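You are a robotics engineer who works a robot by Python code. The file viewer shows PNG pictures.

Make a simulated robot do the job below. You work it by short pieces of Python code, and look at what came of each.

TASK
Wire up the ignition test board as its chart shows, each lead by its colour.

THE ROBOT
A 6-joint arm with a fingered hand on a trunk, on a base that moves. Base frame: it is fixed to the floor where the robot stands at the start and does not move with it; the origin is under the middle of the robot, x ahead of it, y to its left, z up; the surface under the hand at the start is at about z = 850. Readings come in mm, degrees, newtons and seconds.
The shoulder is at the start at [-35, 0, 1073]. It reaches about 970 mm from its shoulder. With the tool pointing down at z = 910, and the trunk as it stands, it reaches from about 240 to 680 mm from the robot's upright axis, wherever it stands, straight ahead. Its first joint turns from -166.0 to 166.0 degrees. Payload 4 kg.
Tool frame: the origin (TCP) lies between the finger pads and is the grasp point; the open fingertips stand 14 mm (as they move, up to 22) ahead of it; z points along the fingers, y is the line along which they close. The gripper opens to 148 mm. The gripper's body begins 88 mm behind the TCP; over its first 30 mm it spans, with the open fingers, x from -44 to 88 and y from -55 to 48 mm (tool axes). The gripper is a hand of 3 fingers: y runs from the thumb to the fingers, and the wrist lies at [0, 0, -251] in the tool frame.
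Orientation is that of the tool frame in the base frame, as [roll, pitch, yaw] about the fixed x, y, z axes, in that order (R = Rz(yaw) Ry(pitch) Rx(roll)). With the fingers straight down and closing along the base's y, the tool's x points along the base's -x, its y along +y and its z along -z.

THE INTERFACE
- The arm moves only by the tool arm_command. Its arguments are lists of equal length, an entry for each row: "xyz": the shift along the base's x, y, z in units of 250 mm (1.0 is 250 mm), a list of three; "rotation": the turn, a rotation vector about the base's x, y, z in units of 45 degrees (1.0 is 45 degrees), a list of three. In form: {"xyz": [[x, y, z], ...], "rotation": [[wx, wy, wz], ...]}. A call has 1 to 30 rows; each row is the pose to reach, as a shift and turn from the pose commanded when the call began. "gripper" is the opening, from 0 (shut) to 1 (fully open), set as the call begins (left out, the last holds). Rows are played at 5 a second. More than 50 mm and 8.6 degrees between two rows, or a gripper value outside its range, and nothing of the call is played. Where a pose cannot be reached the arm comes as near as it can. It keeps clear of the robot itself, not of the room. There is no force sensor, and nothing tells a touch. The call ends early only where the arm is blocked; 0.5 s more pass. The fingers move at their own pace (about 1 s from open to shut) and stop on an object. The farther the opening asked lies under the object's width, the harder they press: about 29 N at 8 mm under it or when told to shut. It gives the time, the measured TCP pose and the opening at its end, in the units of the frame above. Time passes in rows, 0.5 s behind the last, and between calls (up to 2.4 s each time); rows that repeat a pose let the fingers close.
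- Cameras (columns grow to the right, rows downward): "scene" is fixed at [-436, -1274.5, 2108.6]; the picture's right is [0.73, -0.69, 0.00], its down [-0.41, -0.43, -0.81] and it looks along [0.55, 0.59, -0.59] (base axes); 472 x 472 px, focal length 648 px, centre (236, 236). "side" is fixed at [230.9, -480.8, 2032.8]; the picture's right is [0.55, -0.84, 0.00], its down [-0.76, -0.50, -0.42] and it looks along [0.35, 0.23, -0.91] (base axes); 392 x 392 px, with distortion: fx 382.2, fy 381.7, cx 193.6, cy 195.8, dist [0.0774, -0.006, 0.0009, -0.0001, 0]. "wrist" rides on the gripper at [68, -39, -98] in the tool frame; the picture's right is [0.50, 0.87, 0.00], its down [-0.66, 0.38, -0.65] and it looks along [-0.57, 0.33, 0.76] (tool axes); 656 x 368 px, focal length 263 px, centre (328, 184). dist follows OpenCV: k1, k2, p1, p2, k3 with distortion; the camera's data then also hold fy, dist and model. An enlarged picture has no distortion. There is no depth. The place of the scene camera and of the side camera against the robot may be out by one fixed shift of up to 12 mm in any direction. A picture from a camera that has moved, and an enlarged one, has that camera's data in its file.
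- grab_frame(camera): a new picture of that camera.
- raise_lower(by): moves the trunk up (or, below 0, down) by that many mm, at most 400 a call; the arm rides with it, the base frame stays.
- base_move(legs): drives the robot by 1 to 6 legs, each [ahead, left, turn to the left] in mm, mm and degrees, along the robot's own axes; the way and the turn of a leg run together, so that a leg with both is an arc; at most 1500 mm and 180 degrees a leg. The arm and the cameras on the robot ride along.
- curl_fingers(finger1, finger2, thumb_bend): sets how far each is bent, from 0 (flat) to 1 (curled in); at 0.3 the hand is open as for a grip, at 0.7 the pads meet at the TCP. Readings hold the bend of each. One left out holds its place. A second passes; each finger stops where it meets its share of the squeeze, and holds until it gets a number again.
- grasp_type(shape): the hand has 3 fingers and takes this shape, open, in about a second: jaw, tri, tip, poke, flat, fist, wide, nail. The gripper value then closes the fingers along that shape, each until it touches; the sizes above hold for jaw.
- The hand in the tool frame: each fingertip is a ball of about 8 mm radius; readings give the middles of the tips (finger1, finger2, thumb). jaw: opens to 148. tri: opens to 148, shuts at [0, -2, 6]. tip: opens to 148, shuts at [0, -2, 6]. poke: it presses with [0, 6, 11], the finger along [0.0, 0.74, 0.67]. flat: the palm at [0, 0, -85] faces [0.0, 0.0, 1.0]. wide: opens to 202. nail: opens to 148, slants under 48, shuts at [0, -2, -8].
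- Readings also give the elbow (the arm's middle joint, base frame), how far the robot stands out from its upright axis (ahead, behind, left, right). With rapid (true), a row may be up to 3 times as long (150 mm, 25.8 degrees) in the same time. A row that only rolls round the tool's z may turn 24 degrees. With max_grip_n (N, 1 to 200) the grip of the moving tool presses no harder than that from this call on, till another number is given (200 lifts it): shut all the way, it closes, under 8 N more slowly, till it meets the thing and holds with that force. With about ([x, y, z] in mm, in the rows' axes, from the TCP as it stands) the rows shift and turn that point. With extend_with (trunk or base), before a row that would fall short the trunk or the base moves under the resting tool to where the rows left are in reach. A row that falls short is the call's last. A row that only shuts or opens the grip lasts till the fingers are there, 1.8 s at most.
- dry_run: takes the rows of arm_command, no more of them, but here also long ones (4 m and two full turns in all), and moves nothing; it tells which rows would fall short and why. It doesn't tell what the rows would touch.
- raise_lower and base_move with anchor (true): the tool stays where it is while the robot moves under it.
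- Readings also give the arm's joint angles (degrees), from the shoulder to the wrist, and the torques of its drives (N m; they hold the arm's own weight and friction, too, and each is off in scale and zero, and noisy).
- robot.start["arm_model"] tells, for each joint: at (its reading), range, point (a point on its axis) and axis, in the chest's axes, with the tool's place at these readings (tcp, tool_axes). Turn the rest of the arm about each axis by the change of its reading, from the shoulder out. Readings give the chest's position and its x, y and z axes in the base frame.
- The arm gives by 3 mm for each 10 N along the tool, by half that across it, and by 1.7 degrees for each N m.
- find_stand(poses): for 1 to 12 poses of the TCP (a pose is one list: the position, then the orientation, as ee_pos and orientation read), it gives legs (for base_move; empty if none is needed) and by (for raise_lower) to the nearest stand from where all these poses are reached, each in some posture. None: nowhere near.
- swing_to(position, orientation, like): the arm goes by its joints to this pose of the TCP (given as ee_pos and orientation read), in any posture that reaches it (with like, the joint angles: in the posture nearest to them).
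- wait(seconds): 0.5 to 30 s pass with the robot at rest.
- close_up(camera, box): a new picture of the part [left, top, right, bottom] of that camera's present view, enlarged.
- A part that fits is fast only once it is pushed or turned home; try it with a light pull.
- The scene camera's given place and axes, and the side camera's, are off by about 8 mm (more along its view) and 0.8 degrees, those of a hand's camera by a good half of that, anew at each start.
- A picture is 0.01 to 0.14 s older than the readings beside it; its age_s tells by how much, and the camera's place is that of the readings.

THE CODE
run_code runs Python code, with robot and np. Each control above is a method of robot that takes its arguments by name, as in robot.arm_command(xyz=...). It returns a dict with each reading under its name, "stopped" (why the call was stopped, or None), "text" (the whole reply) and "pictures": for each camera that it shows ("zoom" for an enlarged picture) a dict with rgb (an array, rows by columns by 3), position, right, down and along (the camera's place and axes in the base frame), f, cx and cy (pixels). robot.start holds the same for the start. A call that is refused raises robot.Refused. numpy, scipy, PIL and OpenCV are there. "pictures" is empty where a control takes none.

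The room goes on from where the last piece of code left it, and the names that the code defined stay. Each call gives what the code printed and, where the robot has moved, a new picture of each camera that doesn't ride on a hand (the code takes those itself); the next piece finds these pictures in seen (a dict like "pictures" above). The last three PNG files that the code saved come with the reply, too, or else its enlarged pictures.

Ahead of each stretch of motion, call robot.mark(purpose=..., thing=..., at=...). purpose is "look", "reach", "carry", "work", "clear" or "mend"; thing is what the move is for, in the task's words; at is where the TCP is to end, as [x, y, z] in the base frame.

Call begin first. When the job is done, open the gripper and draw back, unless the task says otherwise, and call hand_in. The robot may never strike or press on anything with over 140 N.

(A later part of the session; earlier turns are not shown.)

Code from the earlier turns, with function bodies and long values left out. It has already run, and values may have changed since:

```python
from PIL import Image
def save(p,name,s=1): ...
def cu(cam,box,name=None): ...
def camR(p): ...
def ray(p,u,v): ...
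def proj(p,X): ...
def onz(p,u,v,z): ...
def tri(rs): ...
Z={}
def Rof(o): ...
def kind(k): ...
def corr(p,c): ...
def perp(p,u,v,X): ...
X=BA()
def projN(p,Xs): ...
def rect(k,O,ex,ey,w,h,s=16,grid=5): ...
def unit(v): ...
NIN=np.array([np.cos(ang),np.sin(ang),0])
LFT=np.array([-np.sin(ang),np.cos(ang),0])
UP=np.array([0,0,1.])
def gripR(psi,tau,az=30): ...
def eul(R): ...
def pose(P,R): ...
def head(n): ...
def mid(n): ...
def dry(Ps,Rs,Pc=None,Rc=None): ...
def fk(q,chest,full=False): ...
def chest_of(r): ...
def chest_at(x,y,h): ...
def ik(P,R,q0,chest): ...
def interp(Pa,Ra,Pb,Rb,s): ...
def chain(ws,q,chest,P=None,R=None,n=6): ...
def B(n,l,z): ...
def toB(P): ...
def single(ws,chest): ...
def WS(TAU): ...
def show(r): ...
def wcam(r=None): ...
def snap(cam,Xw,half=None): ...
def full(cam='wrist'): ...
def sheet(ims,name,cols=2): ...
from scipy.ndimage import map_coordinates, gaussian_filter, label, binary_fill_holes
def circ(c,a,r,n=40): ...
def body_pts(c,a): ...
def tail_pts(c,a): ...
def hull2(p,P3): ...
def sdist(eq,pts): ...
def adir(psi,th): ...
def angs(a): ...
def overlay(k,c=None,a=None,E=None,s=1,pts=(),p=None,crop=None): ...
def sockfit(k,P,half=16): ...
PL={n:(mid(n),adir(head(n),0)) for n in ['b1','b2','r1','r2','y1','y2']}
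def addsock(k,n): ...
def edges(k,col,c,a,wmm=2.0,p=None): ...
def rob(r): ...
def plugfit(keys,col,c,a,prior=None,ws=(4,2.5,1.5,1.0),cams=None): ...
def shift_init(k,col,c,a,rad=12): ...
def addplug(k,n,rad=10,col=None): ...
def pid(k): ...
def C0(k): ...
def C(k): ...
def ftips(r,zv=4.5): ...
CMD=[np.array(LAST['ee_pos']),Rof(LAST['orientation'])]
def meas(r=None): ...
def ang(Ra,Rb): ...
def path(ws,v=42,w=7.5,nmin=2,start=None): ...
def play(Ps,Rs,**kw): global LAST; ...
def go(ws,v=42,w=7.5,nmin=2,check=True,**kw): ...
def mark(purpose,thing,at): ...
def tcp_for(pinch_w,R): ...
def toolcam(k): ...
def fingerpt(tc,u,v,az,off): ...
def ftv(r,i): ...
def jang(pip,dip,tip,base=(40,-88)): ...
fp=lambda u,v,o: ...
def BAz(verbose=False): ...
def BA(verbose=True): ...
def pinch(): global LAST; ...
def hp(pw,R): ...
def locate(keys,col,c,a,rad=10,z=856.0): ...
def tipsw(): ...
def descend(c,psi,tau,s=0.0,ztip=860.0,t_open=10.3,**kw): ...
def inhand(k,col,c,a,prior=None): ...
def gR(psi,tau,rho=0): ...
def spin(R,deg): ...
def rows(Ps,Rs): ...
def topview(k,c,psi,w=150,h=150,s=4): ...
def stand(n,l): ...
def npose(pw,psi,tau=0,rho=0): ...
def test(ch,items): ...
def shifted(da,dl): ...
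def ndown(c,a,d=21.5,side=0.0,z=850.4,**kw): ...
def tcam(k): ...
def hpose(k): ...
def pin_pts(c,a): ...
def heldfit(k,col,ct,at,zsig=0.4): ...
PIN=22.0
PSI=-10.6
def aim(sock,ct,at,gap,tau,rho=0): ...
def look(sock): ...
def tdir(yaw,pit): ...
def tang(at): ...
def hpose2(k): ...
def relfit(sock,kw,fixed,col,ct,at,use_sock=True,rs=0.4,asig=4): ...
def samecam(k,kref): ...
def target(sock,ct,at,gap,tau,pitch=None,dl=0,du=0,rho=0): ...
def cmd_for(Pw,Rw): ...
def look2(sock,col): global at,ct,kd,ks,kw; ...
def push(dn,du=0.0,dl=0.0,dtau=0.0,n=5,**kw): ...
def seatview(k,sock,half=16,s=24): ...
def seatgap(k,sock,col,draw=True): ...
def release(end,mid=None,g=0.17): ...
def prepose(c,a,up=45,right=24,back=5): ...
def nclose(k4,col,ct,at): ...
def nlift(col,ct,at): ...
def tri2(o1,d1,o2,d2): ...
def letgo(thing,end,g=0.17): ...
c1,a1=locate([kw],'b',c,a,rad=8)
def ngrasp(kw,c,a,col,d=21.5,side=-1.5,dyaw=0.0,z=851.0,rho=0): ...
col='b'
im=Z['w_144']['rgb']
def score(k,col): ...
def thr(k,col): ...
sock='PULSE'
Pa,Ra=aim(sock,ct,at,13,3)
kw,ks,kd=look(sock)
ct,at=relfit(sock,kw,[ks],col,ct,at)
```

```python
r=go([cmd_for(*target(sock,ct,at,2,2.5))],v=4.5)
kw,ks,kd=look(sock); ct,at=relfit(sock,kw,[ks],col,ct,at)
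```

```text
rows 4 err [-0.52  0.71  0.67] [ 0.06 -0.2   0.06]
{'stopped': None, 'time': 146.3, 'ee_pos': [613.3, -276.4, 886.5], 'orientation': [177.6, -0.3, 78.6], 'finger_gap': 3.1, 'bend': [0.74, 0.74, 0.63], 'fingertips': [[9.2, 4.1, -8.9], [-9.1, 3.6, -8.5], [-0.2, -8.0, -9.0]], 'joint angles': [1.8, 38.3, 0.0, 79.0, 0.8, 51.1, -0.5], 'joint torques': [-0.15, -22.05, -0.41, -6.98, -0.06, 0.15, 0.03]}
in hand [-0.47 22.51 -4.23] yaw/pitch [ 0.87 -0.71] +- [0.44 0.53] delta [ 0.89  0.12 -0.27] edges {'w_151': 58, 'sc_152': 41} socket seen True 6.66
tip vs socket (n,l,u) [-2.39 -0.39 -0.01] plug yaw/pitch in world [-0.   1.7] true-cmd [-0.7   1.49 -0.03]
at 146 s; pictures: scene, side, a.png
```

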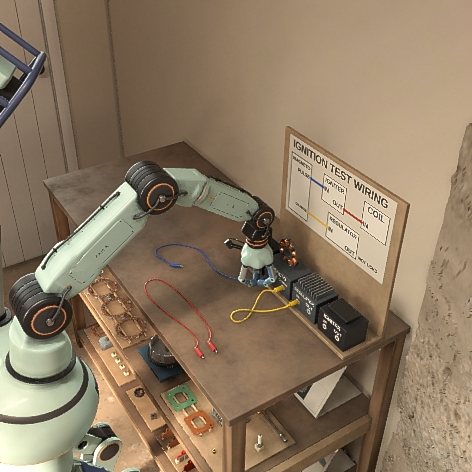

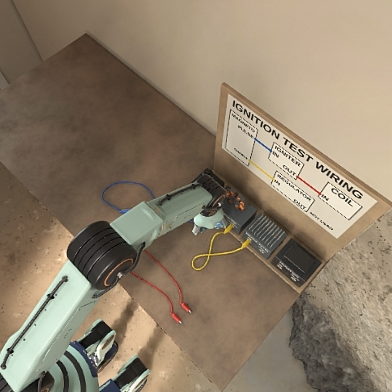

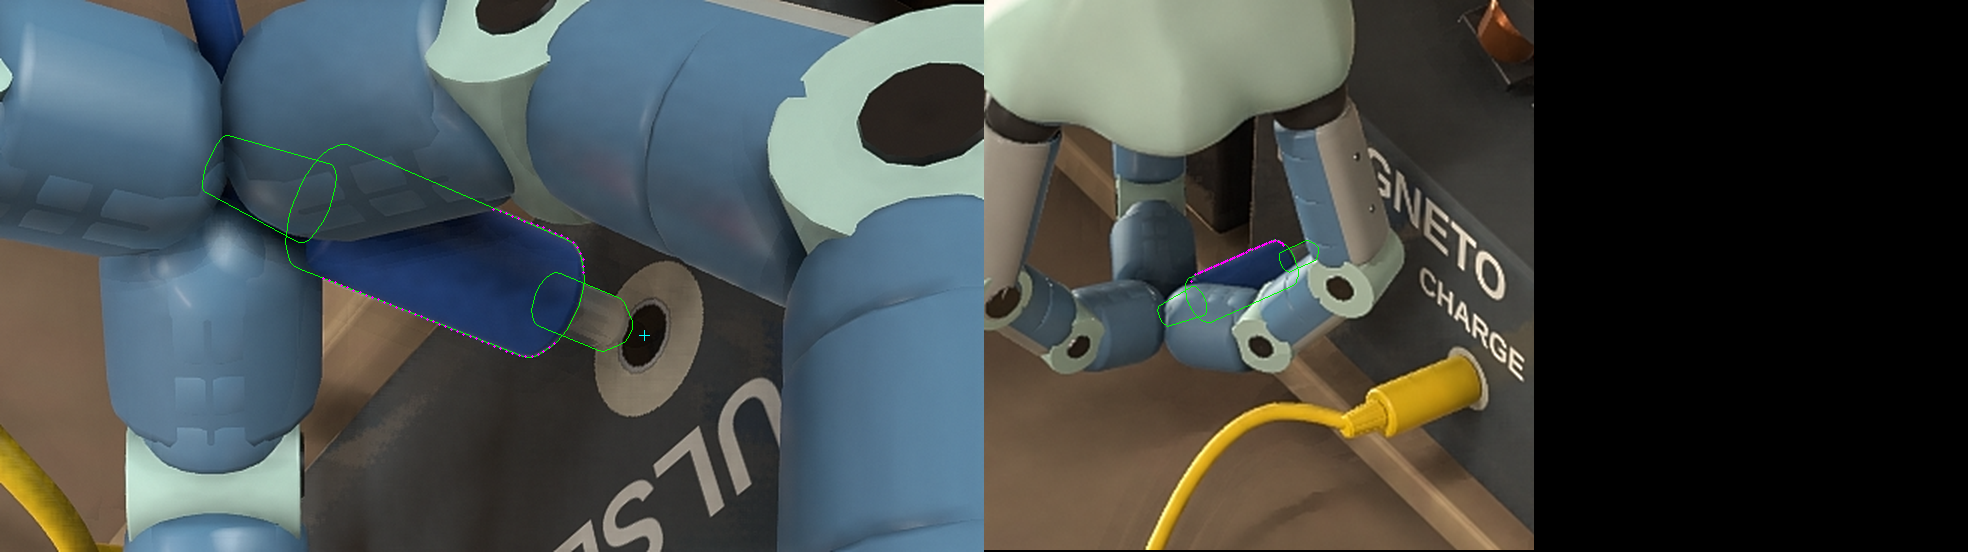

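```python
mark('work','blue lead plug into MAGNETO PULSE',aim(sock,ct,at,-9,6)[0])
r=go([cmd_for(*target(sock,ct,at,-4.5,2.5,dl=-0.1,du=0.1))],v=2.4)
look2(sock,col)
```

```text
rows 4 err [-2.45  2.04  0.61] [-0.03  0.3   0.06]
{'stopped': None, 'time': 147.3, 'ee_pos': [618.2, -276.1, 886.5], 'orientation': [178.0, 0.2, 78.6], 'finger_gap': 3.1, 'bend': [0.74, 0.74, 0.63], 'fingertips': [[9.2, 4.1, -8.9], [-8.9, 2.9, -8.2], [-0.2, -8.0, -9.0]], 'joint angles': [1.5, 39.4, 0.0, 76.7, 0.1, 52.6, 0.2], 'joint torques': [0.21, -23.61, -0.44, -8.56, -0.02, -0.8, -0.01]}
in hand [-0.87 21.63 -4.67] yaw/pitch [-0.34  0.41] +- [0.48 0.57] delta [ 0.07 -0.32 -0.21] edges {'w_154': 57, 'sc_155': 40} socket seen False None
tip vs socket (n,l,u) [ 1.59 -0.78  1.35] plug yaw/pitch in world [-1.2  2.4] true-cmd [-2.67  2.03  0.74]
at 147 s; pictures: scene, side, a.png, b.png
```

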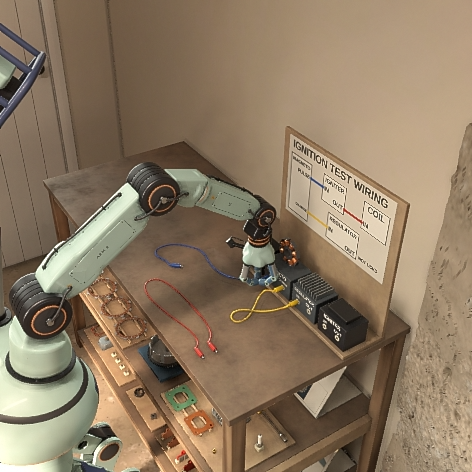

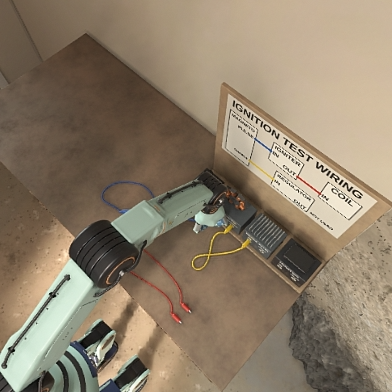

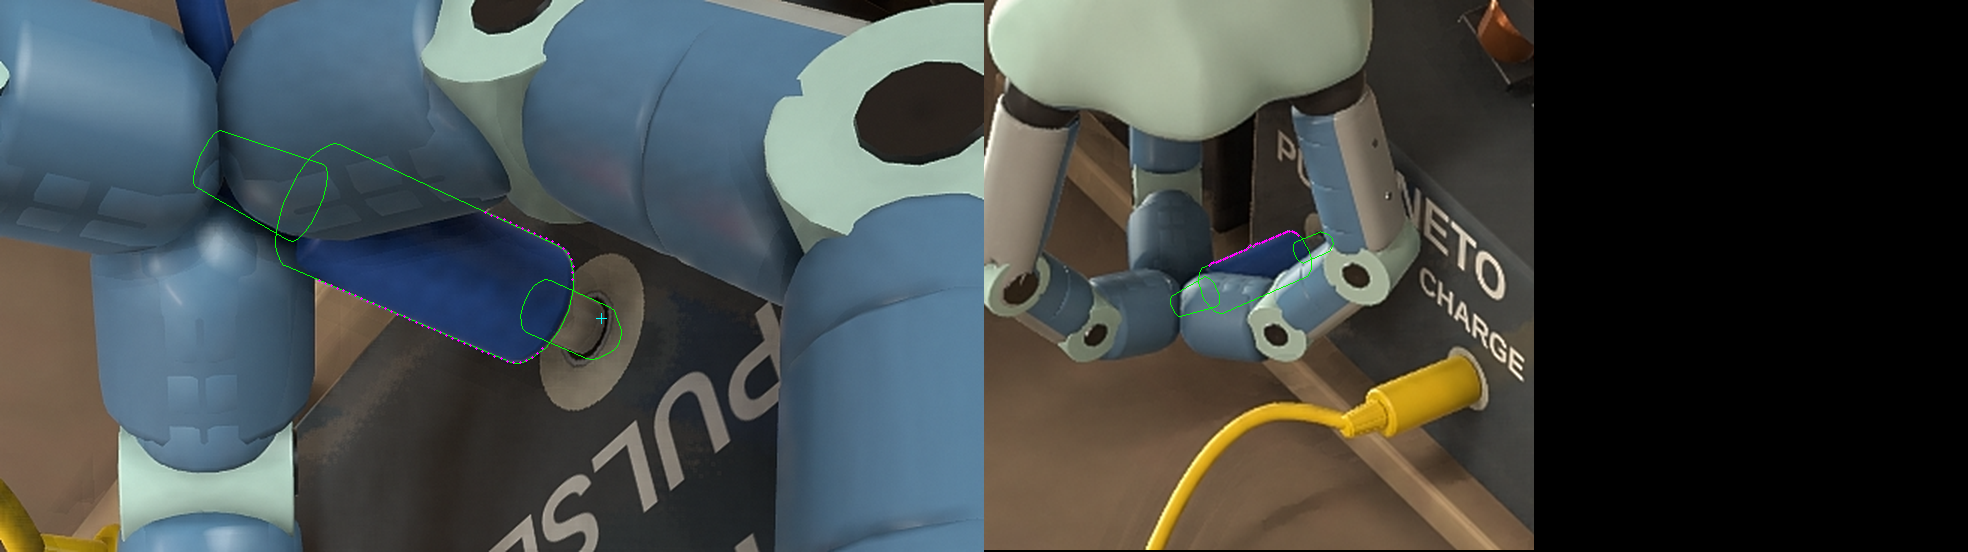

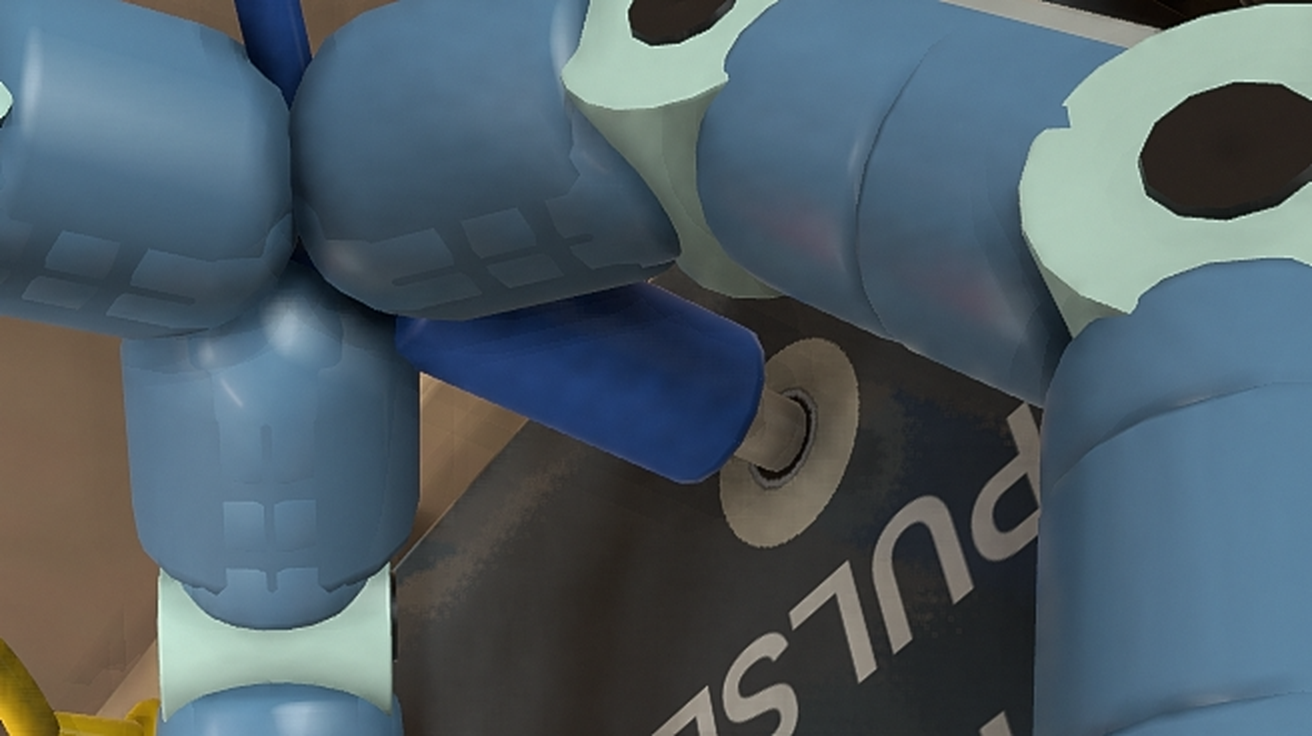

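```python
r=push(10.5,du=2.0,dtau=4.0,n=9,gripper=0.0,max_grip_n=12)
look2(sock,col); g,o=seatgap(kw,sock,col)
```

```text
rows 9 err [-4.73  0.93  0.45] [-0.01  0.19  0.27]
{'stopped': None, 'time': 149.6, 'ee_pos': [626.6, -279.2, 887.7], 'orientation': [173.9, 0.1, 78.8], 'finger_gap': 1.5, 'bend': [0.74, 0.74, 0.63], 'fingertips': [[9.0, 3.3, -8.2], [-9.5, 0.9, -8.0], [0.1, -9.4, -8.1]], 'joint angles': [1.6, 38.2, 0.0, 79.1, 0.2, 47.4, -0.2], 'joint torques': [0.47, -24.68, -0.42, -10.85, 0.04, -2.52, 0.0]}
in hand [-0.93 19.69 -2.49] yaw/pitch [-1.46 -5.6 ] +- [0.49 0.57] delta [0.2  0.18 0.33] edges {'w_157': 53, 'sc_158': 39} socket seen False None
tip vs socket (n,l,u) [ 8.33 -1.58  1.56] plug yaw/pitch in world [-2.1  0.5] true-cmd [-4.73  1.9   1.19]
PULSE ring pts 32 off [2.31 0.11] gap -0.43 yaw/pitch [-1.5  1.2] {'w_157': (54, 0.03)}
at 150 s; pictures: scene, side, a.png, b.png
```

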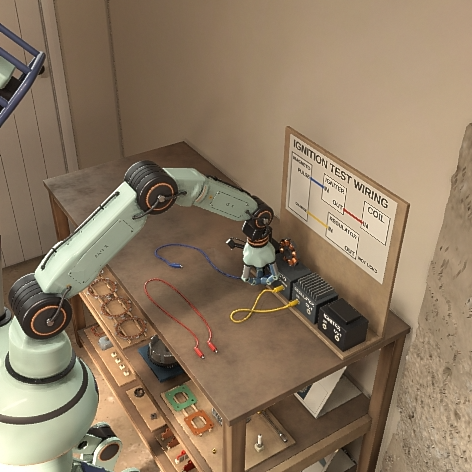

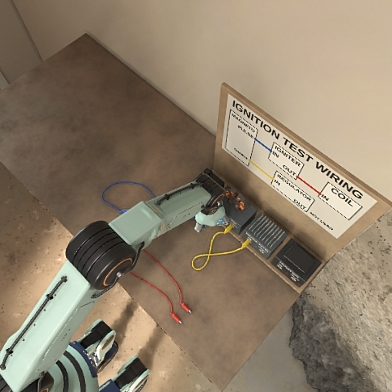

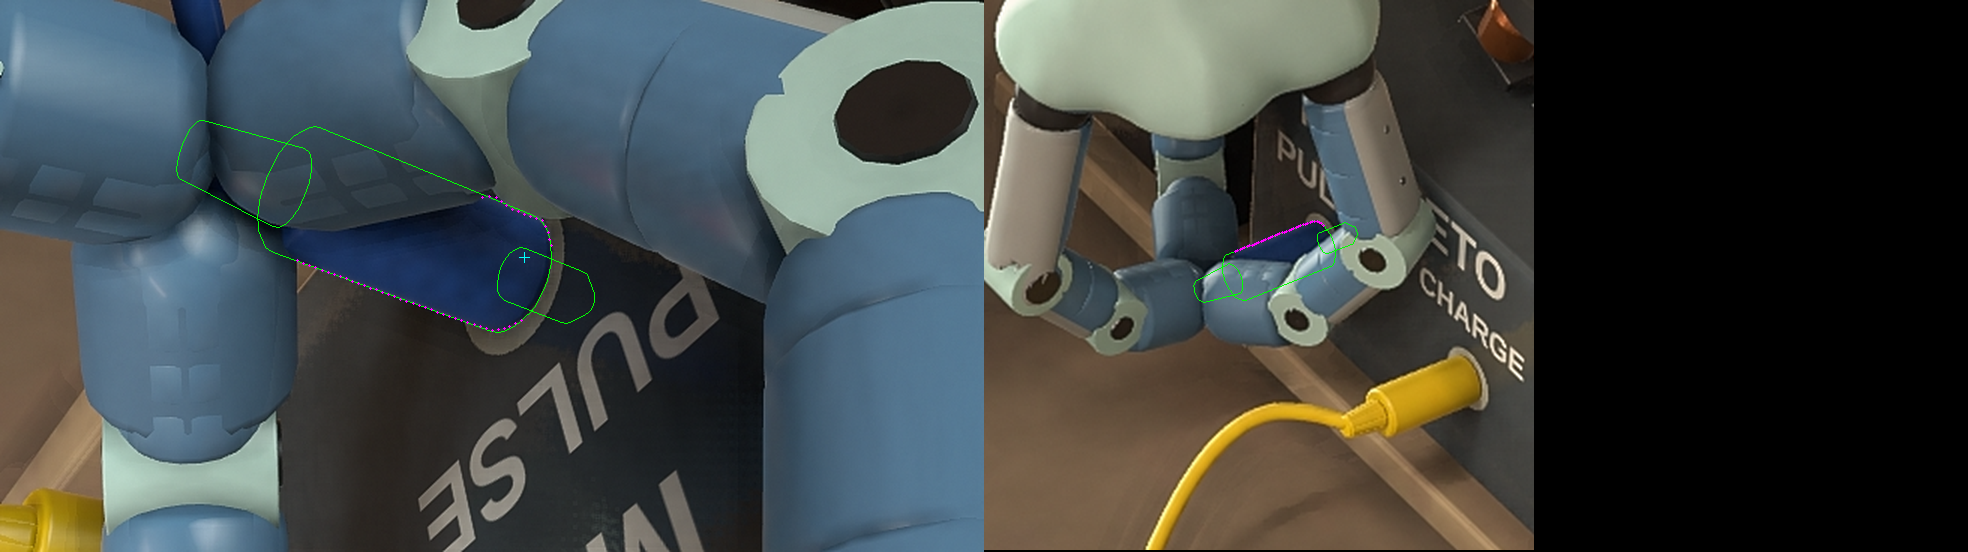

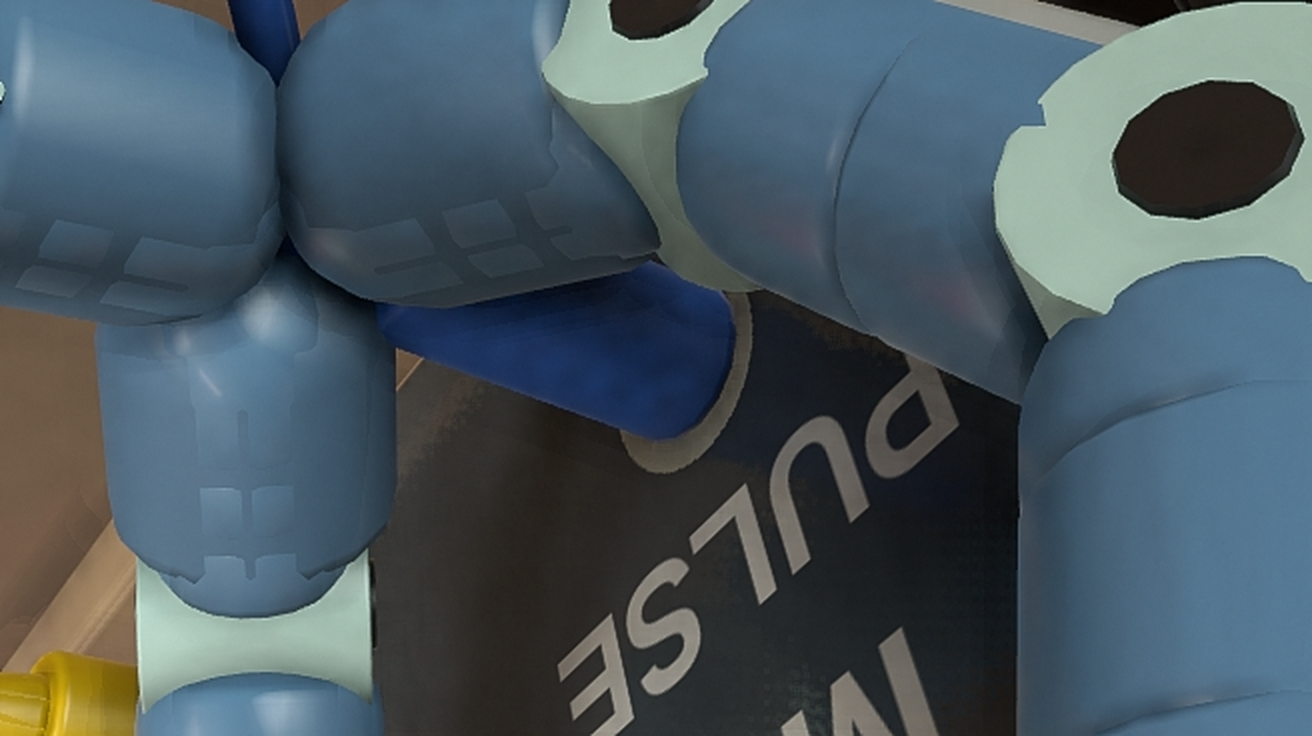

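```python
r=push(-8.5,du=-0.4,n=4)
kw,ks,kd=look(sock); g,o=seatgap(kw,sock,col)
c,a=PL['b2']; ks2=snap('scene',c); kd2=snap('side',c); ks3=snap('scene',c+[40,-40,0],75)
c2,a2=locate([ks2],'b',c,a,rad=12)
sheet([overlay(kw),overlay(ks2,c2,a2,plugfit.E[ks2][0]),kd2,ks3],'a.png')
```

```text
rows 4 err [0.53 0.97 2.35] [-0.03  0.09  0.27]
{'stopped': None, 'time': 150.9, 'ee_pos': [623.5, -277.6, 889.2], 'orientation': [173.8, 0.1, 78.8], 'finger_gap': 0.9, 'bend': [0.73, 0.73, 0.64], 'fingertips': [[9.1, 4.9, -7.6], [-8.9, 4.6, -7.5], [-0.1, -6.6, -8.4]], 'joint angles': [1.6, 37.2, 0.0, 81.0, 0.2, 46.2, -0.2], 'joint torques': [0.37, -21.43, -0.44, -5.86, 0.1, 0.79, -0.05]}
PULSE ring pts 42 off [1.44 0.81] gap -0.48 yaw/pitch [-0.4  0.2] {'w_160': (56, 0.06)}
plug [514.49 -21.88 855.98] [-53.2   0.1] {'sc_163': (94, 0.08)}
at 151 s; pictures: scene, side, a.png
```

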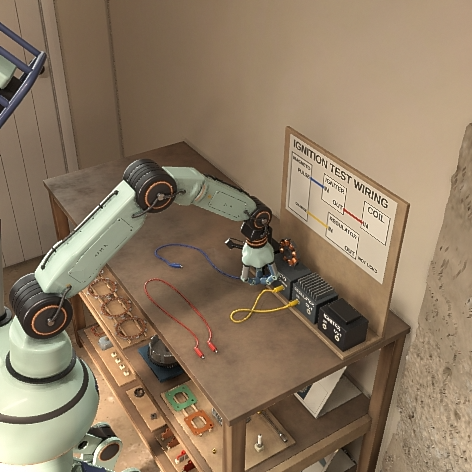

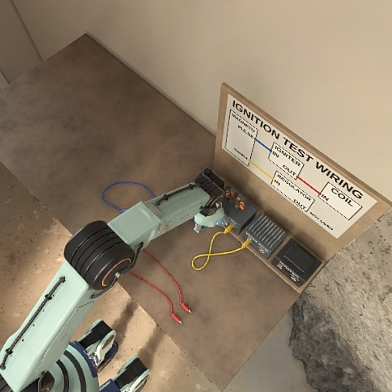

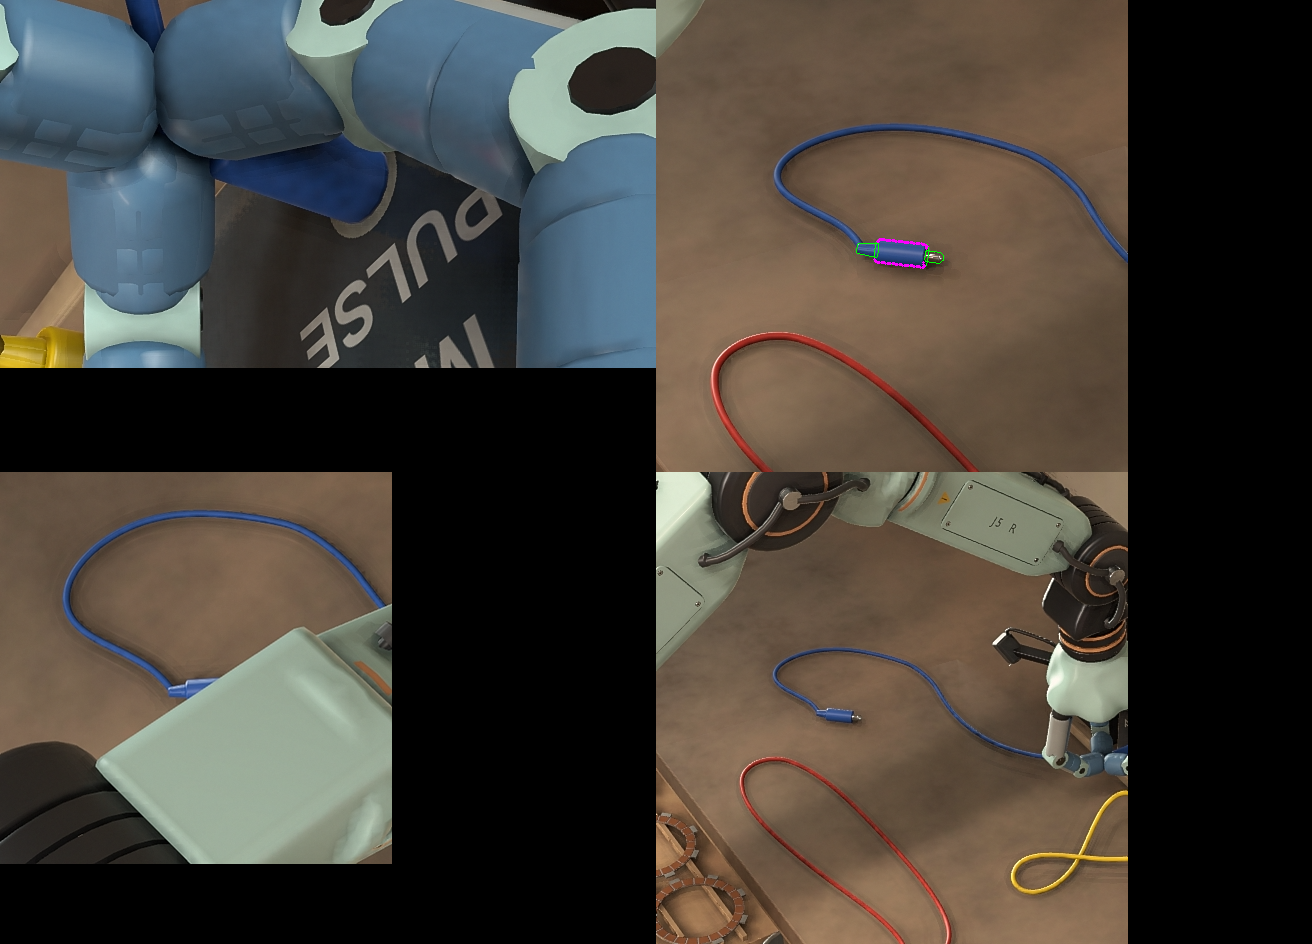

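```python
c,a=c2,a2; Pp,Rp=prepose(c,a)
letgo('blue lead plug in MAGNETO PULSE',(B(-80,30,942),gR(-16,4)))
mark('reach','blue lead, second plug',npose(c-8.5*a,angs(a)[0])[0])
r=go([(B(-150,160,935),gR(-43,1)),(Pp,Rp)],v=42)
kw=snap('wrist',c,90); c1,a1=locate([kw],'b',c,a,rad=8); E1=plugfit.E[kw][0]
kf=full('wrist'); ks=snap('scene',X['PULSE']-20*LFT-20*NIN); kd=snap('side',X['PULSE']-20*LFT-20*NIN)
sheet([overlay(kw,c1,a1,E1),kf,ks,kd],'a.png')
```

```text
rows 6 err [-1.    1.65  1.5 ] [-0.15 -0.16  0.2 ]
{'stopped': None, 'time': 153.2, 'ee_pos': [584.8, -238.8, 943.5], 'orientation': [175.8, 0.1, 74.2], 'finger_gap': 25.3, 'bend': [0.68, 0.68, 0.56], 'fingertips': [[19.1, 10.5, -8.0], [-18.2, 11.2, -7.5], [0.8, -21.0, -8.4]], 'joint angles': [-1.9, 27.9, 0.0, 88.0, -1.3, 50.6, 8.8], 'joint torques': [0.31, -20.0, -0.41, -7.06, 0.09, 0.06, -0.01]}
rows 9 err [-2.99  2.14  2.4 ] [-0.2   0.1  -0.09]
{'stopped': None, 'time': 155.4, 'ee_pos': [479.7, -17.3, 898.4], 'orientation': [179.9, 0.2, 36.7], 'finger_gap': 25.4, 'bend': [0.68, 0.68, 0.56], 'fingertips': [[19.1, 10.5, -8.0], [-18.2, 11.2, -7.5], [0.8, -21.0, -8.4]], 'joint angles': [-27.1, 24.1, 0.0, 106.1, -6.6, 41.9, 75.2], 'joint torques': [-0.67, -18.06, -0.41, -5.94, 0.11, 0.11, -0.02]}
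plug [513.47 -21.8  856.2 ] [-52.7   0. ] {'w_166': (85, 0.1)}
at 155 s; pictures: scene, side, a.png
```

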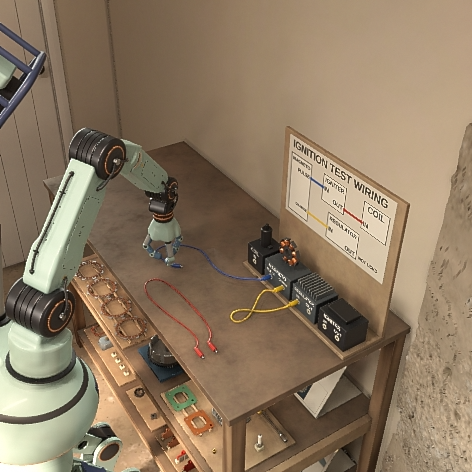

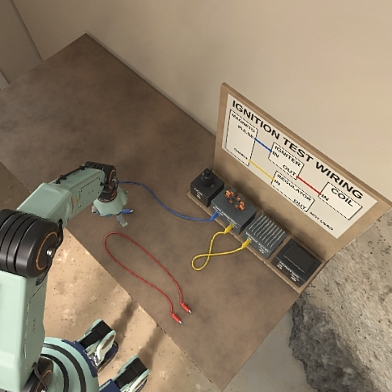

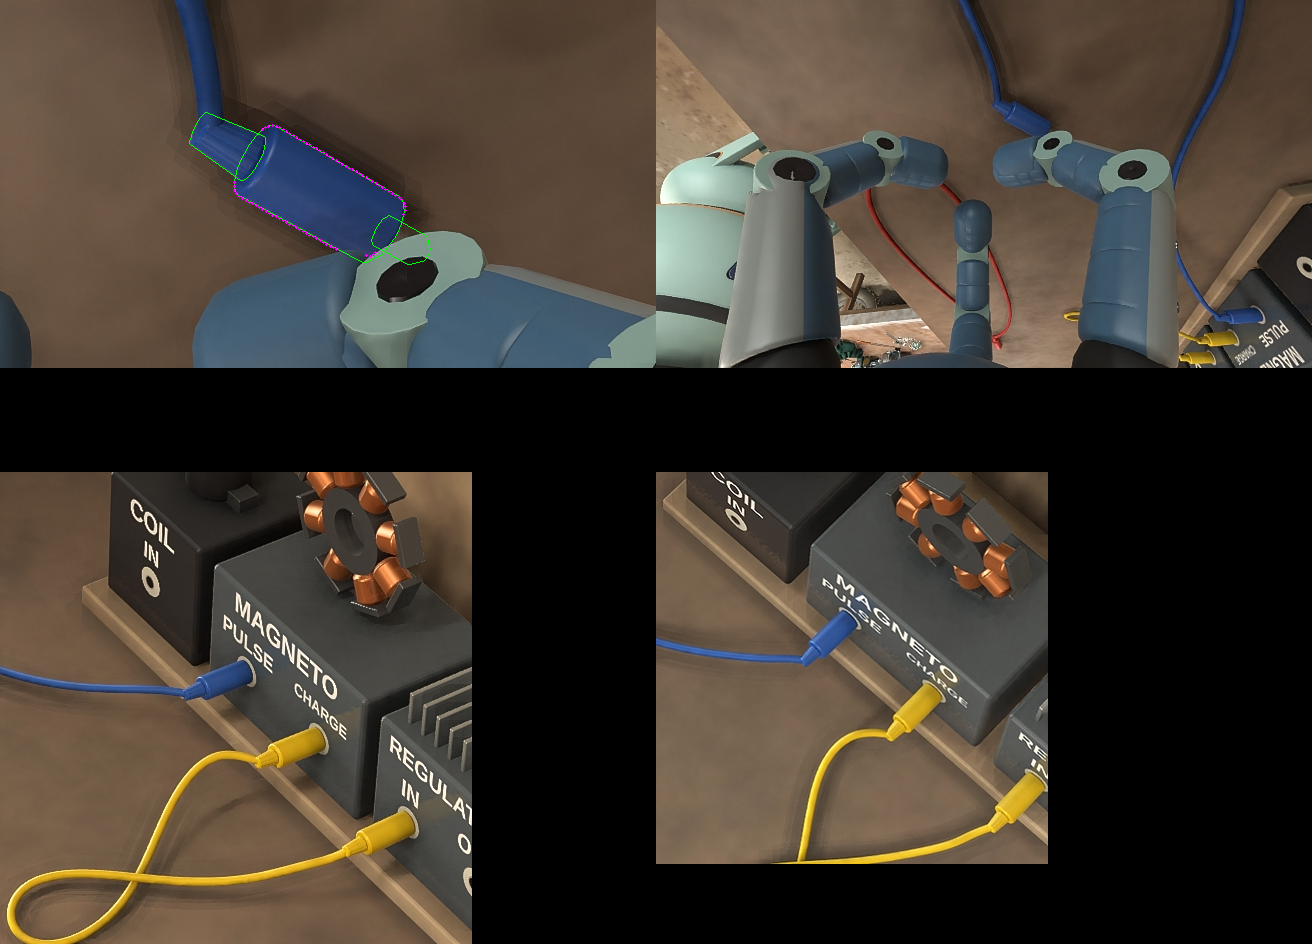

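```python
print(hpose(kw)[0]-CMD[0], hpose(kf)[0]-CMD[0])
kw2=snap('wrist',c1,90); c1b,a1b=locate([kw2],'b',c1,a1,rad=4); print(hpose(kw2)[0]-CMD[0])
```

```text
[-1.36  2.47  2.21] [-1.36  2.47  2.21]
plug [513.46 -21.8  856.19] [-52.7  -0. ] {'w_170': (85, 0.1)}
[-1.36  2.47  2.21]
at 155 s; pictures: 388_zoom.png
```

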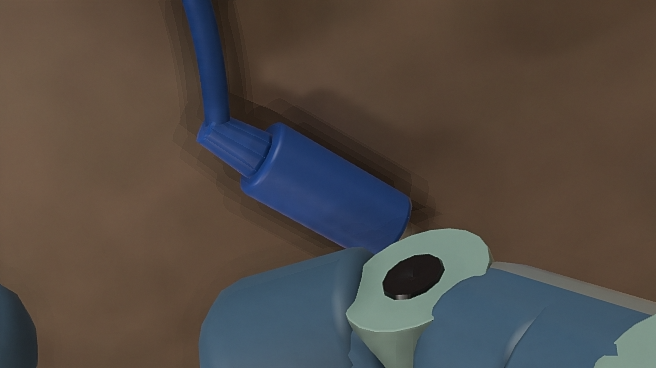

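```python
k4,ct,at=ngrasp(kw,c1,a1,col,d=21.8,side=-1.2,z=850.6)
```

```text
rows 7 err [-0.41  0.93  1.3 ] [ 0.2  -0.1   0.29]
{'stopped': None, 'time': 157.1, 'ee_pos': [503.6, -11.1, 851.9], 'orientation': [-179.9, -0.2, 37.5], 'finger_gap': 25.4, 'bend': [0.68, 0.68, 0.56], 'fingertips': [[19.1, 10.5, -8.0], [-18.2, 11.2, -7.5], [0.8, -21.0, -8.4]], 'joint angles': [-26.5, 31.4, 0.0, 102.1, -6.5, 38.4, 74.2], 'joint torques': [-1.7, -19.37, -0.47, -5.27, -0.01, 0.01, 0.02]}
plug [513.65 -21.38 856.22] [-52.9   0.1] {'w_171': (65, 0.04)}
before closing, in tool [ 1.41 15.82 -3.99] [-0.2  0.1] z 852.2 851.9
at 157 s; pictures: scene, side, a.png
```

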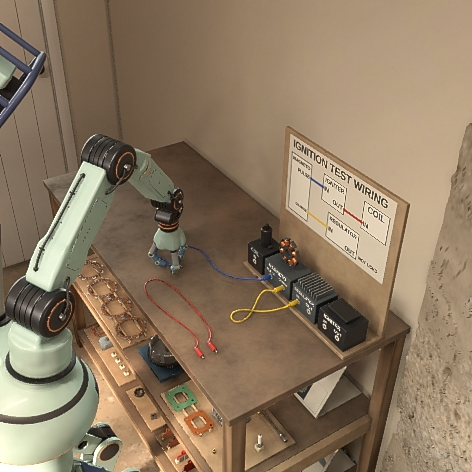

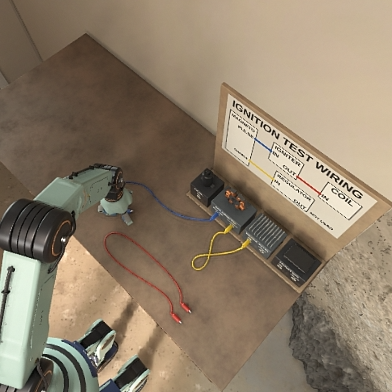

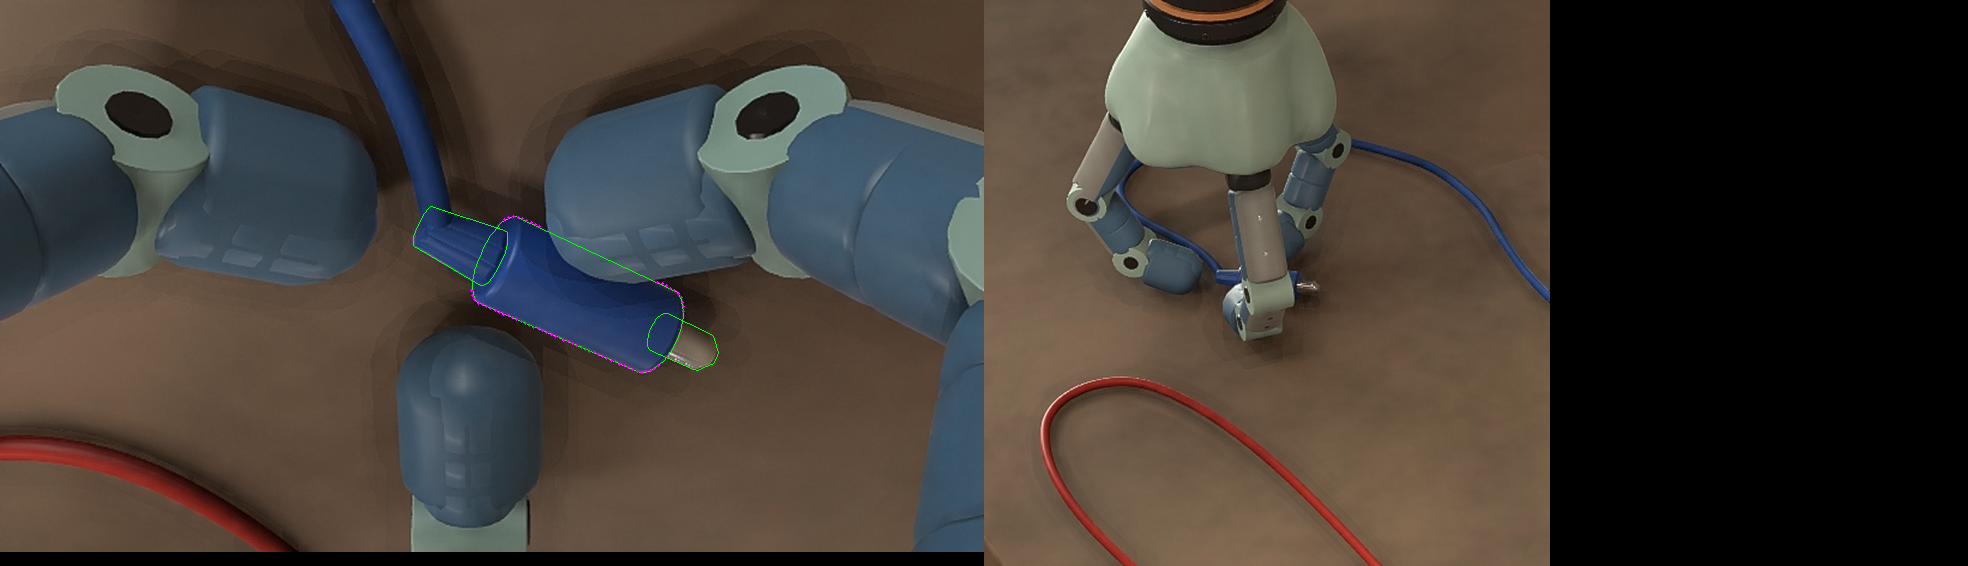

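```python
def nclose(col):
    r=play([CMD[0].copy()],[CMD[1]],gripper=0.0,max_grip_n=5)
    P,R=meas(); k5=snap('wrist',P+R@[0,20,-4],100); ks=snap('scene',P+R@[0,20,-4])
    best=None
    for y in (17.5,20,22.5):
        E,_=edges(k5,col,np.array([0,y,-4.]),tdir(0,0),1.2,tcam(k5))
        if best is None or len(E)>best[0]: best=(len(E),y)
    return relfit(None,k5,[ks],col,np.array([0,best[1],-4.]),tdir(0,0),rs=1.5)
ct,at=nclose(col)
ok=14<ct[1]<24.5 and abs(ct[0])<2.5
if ok:
    mark('carry','blue lead plug to IGNITER IN',aim('ignIN',ct,at,-9,4)[0])
    ct,at=nlift(col,ct,at)
```

```text
rows 1 err [-0.51  1.03  1.2 ] [ 0.2  -0.1   0.29]
{'stopped': None, 'time': 158.3, 'ee_pos': [503.5, -11.0, 851.8], 'orientation': [-179.9, -0.2, 37.5], 'finger_gap': 10.4, 'bend': [0.72, 0.72, 0.61], 'fingertips': [[12.1, 6.2, -8.4], [-11.9, 5.9, -7.8], [0.1, -12.5, -8.1]], 'joint angles': [-26.5, 31.4, 0.0, 102.1, -6.5, 38.3, 74.2], 'joint torques': [-1.16, -18.93, -0.51, -5.47, 0.07, 0.04, -0.03]}
in hand [-1.15 16.08 -4.19] yaw/pitch [-2.51  1.17] +- [1.13 1.43] delta [-0.15 -0.04 -0.15] edges {'w_173': 48, 'sc_174': 17} socket seen False None
rows 3 err [-1.11 -0.07  1.9 ] [ 0.2  -0.1   0.29]
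{'stopped': None, 'time': 159.4, 'ee_pos': [502.9, -12.1, 876.5], 'orientation': [-179.9, -0.2, 37.5], 'finger_gap': 9.7, 'bend': [0.72, 0.72, 0.61], 'fingertips': [[11.3, 6.2, -7.7], [-11.9, 5.9, -7.8], [-0.3, -12.2, -7.7]], 'joint angles': [-26.6, 28.8, 0.0, 102.1, -6.1, 40.9, 73.9], 'joint torques': [-1.66, -19.26, -0.42, -6.01, 0.07, 0.15, 0.03]}
in hand [-1.54 16.64 -3.7 ] yaw/pitch [-3.96 -0.77] +- [1.01 1.29] delta [-0.05  0.02 -0.03] edges {'w_175': 52, 'sc_176': 19} socket seen False None
at 159 s; pictures: scene, side, a.png
```

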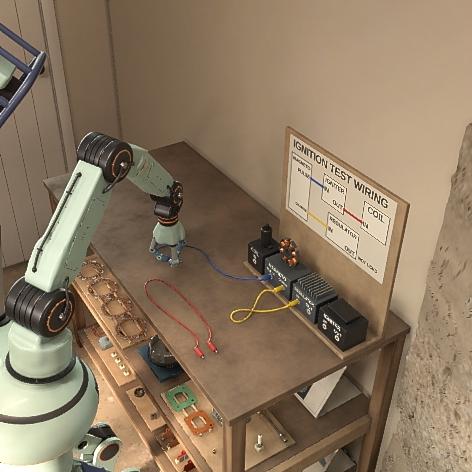

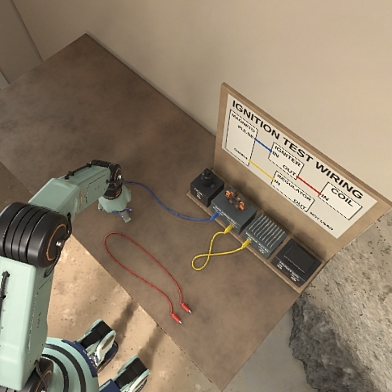

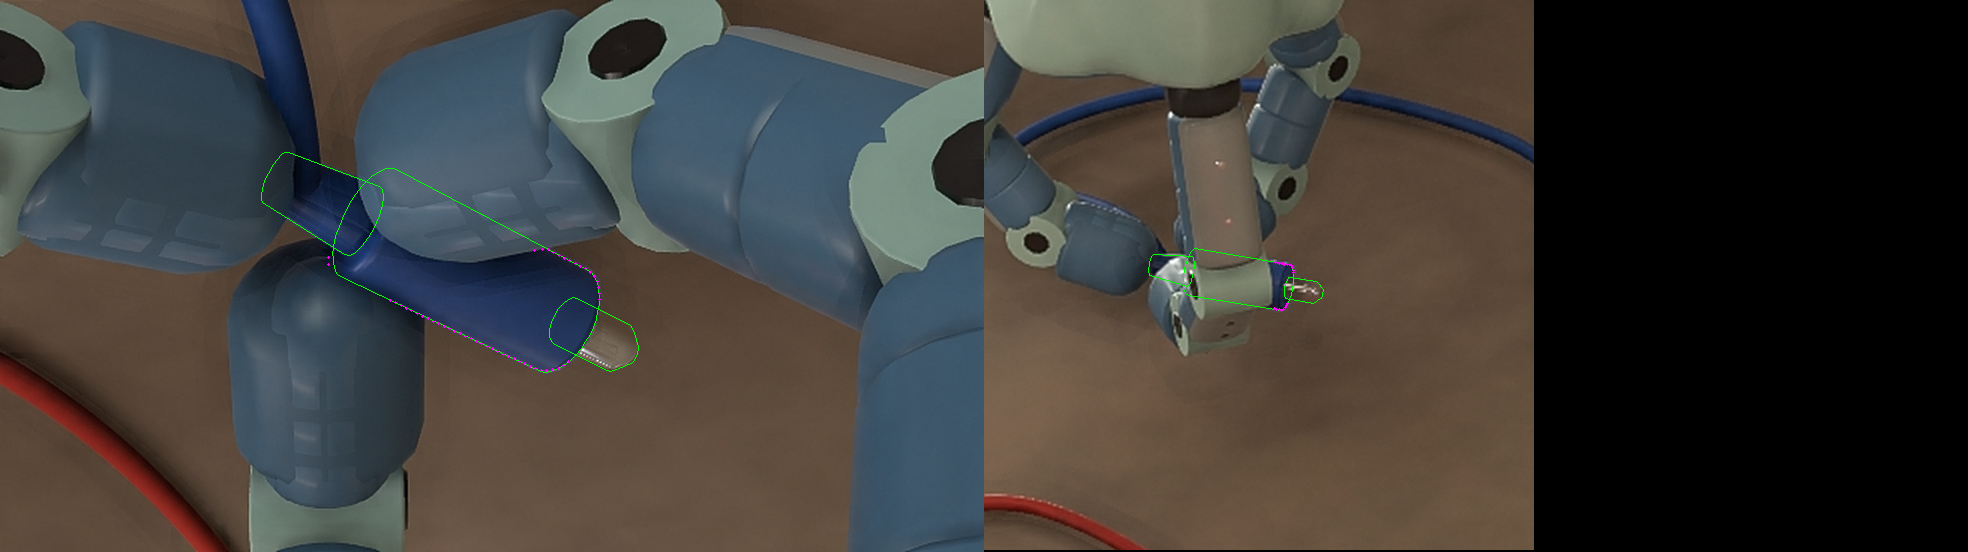

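```python
sock='ignIN'
Pa,Ra=aim(sock,ct,at,13,3); print(toB(CMD[0]),toB(Pa))
r=go([(B(-185,120,935),gR(-48,0)),(B(-165,-110,945),gR(-30,1)),(B(-100,-235,910),gR(-10,3)),(Pa,Ra)],v=38,w=6.5)
kw,ks,kd=look(sock)
def refit(sock,kw,ks,col):
    best=None
    for y in (ct[1],17.5,20,22.3):
        c_=np.array([ct[0],y,ct[2]]); E,_=edges(kw,col,c_,at,1.0,tcam(kw))
        if best is None or len(E)>best[0]+4: best=(len(E),c_)
    return relfit(sock,kw,[ks],col,best[1],at,rs=0.8)
ct,at=refit(sock,kw,ks,col)
```

```text
[-202.42  239.47  874.6 ] [ -51.89 -249.39  886.25]
rows 18 err [0.16 2.34 1.05] [-0.19  0.12 -0.16]
{'stopped': None, 'time': 163.4, 'ee_pos': [562.2, -517.9, 887.3], 'orientation': [177.1, 0.2, 83.2], 'finger_gap': 9.6, 'bend': [0.72, 0.72, 0.61], 'fingertips': [[11.3, 6.2, -7.7], [-11.9, 5.9, -7.8], [-0.3, -12.1, -8.6]], 'joint angles': [24.7, 46.1, 0.0, 64.8, 6.0, 58.2, -30.2], 'joint torques': [1.59, -24.3, -0.36, -6.94, 0.14, 0.01, -0.02]}
in hand [-1.34 16.97 -3.76] yaw/pitch [-3.75 -1.61] +- [0.49 0.64] delta [ 1.29  1.54 -0.02] edges {'w_177': 45, 'sc_178': 53} socket seen True 6.59
tip vs socket (n,l,u) [-12.45   3.78   0.61] plug yaw/pitch in world [0.  1.3] true-cmd [0.88 3.5  0.92]
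at 163 s; pictures: scene, side, a.png
```

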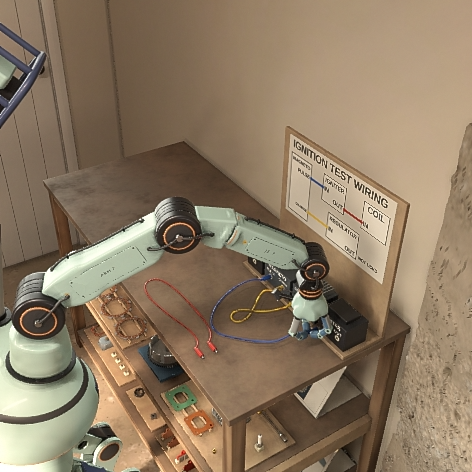

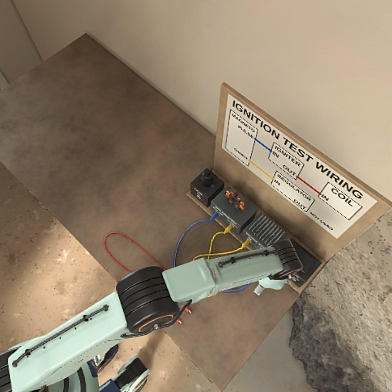

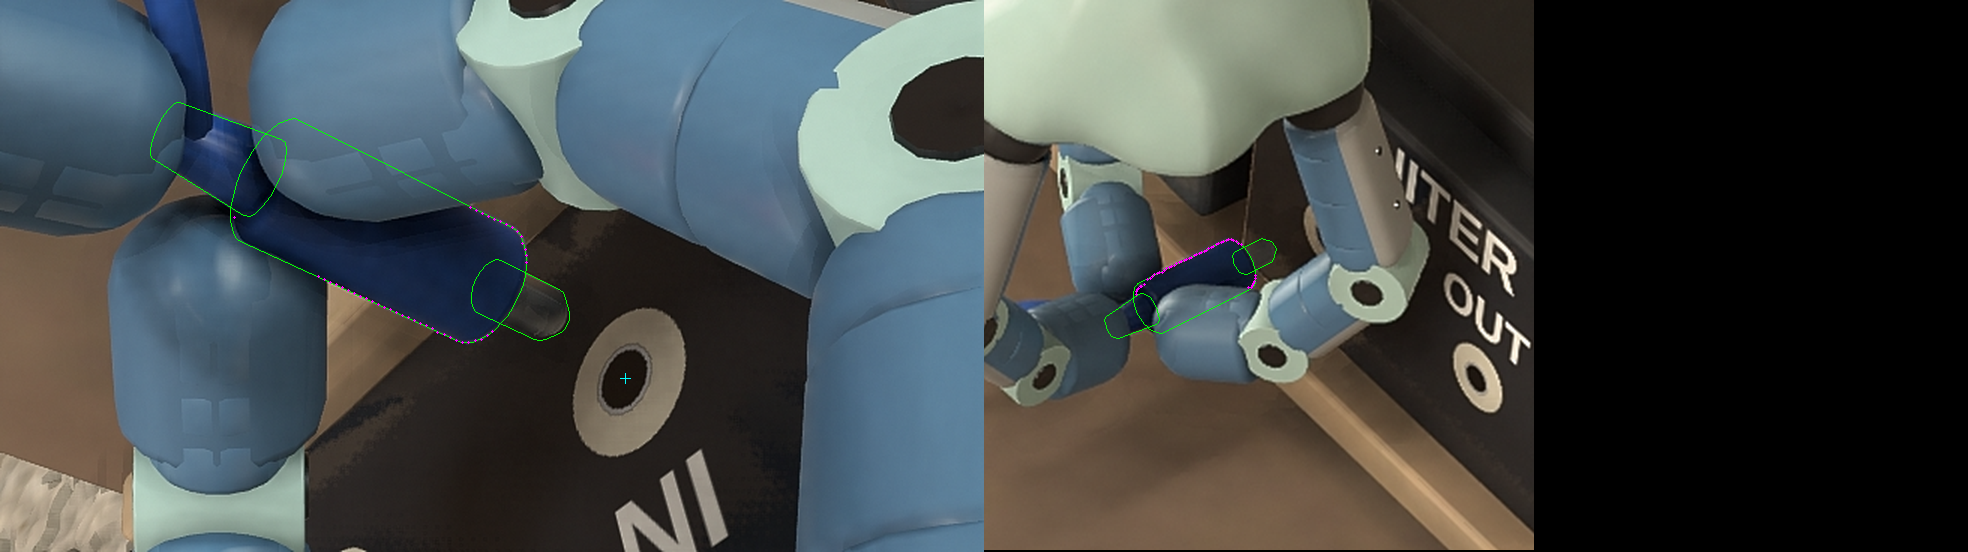

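```python
def target(sock,ct,at,gap,tau,dl=0,du=0,dyaw=0):
    yaw,pit=tang(at); R_=gR(PSI-yaw+dyaw,tau); tip=X[sock]-gap*NIN+dl*LFT+du*UP
    return tip-R_@(ct+PIN*at),R_
r=go([cmd_for(*target(sock,ct,at,2,4,dyaw=-1.5,dl=0.3))],v=4.5)
kw,ks,kd=look(sock); ct,at=refit(sock,kw,ks,col)
```

```text
rows 4 err [0.21 0.19 1.71] [-0.2   0.03  0.14]
{'stopped': None, 'time': 164.5, 'ee_pos': [572.2, -524.4, 886.6], 'orientation': [175.9, 0.0, 82.0], 'finger_gap': 9.6, 'bend': [0.72, 0.72, 0.61], 'fingertips': [[11.3, 6.2, -7.7], [-11.9, 5.9, -7.8], [-0.3, -12.1, -8.6]], 'joint angles': [24.9, 47.5, 0.0, 62.3, 6.7, 58.5, -29.4], 'joint torques': [1.28, -24.26, -0.5, -7.32, -0.02, 0.06, 0.04]}
in hand [-0.99 16.69 -4.17] yaw/pitch [-2.72 -0.11] +- [0.47 0.61] delta [ 0.72  1.53 -0.69] edges {'w_180': 46, 'sc_181': 54} socket seen True 6.45
tip vs socket (n,l,u) [-2.51  0.04  0.93] plug yaw/pitch in world [-0.2  4. ] true-cmd [0.52 2.38 0.82]
at 165 s; pictures: scene, side, a.png
```

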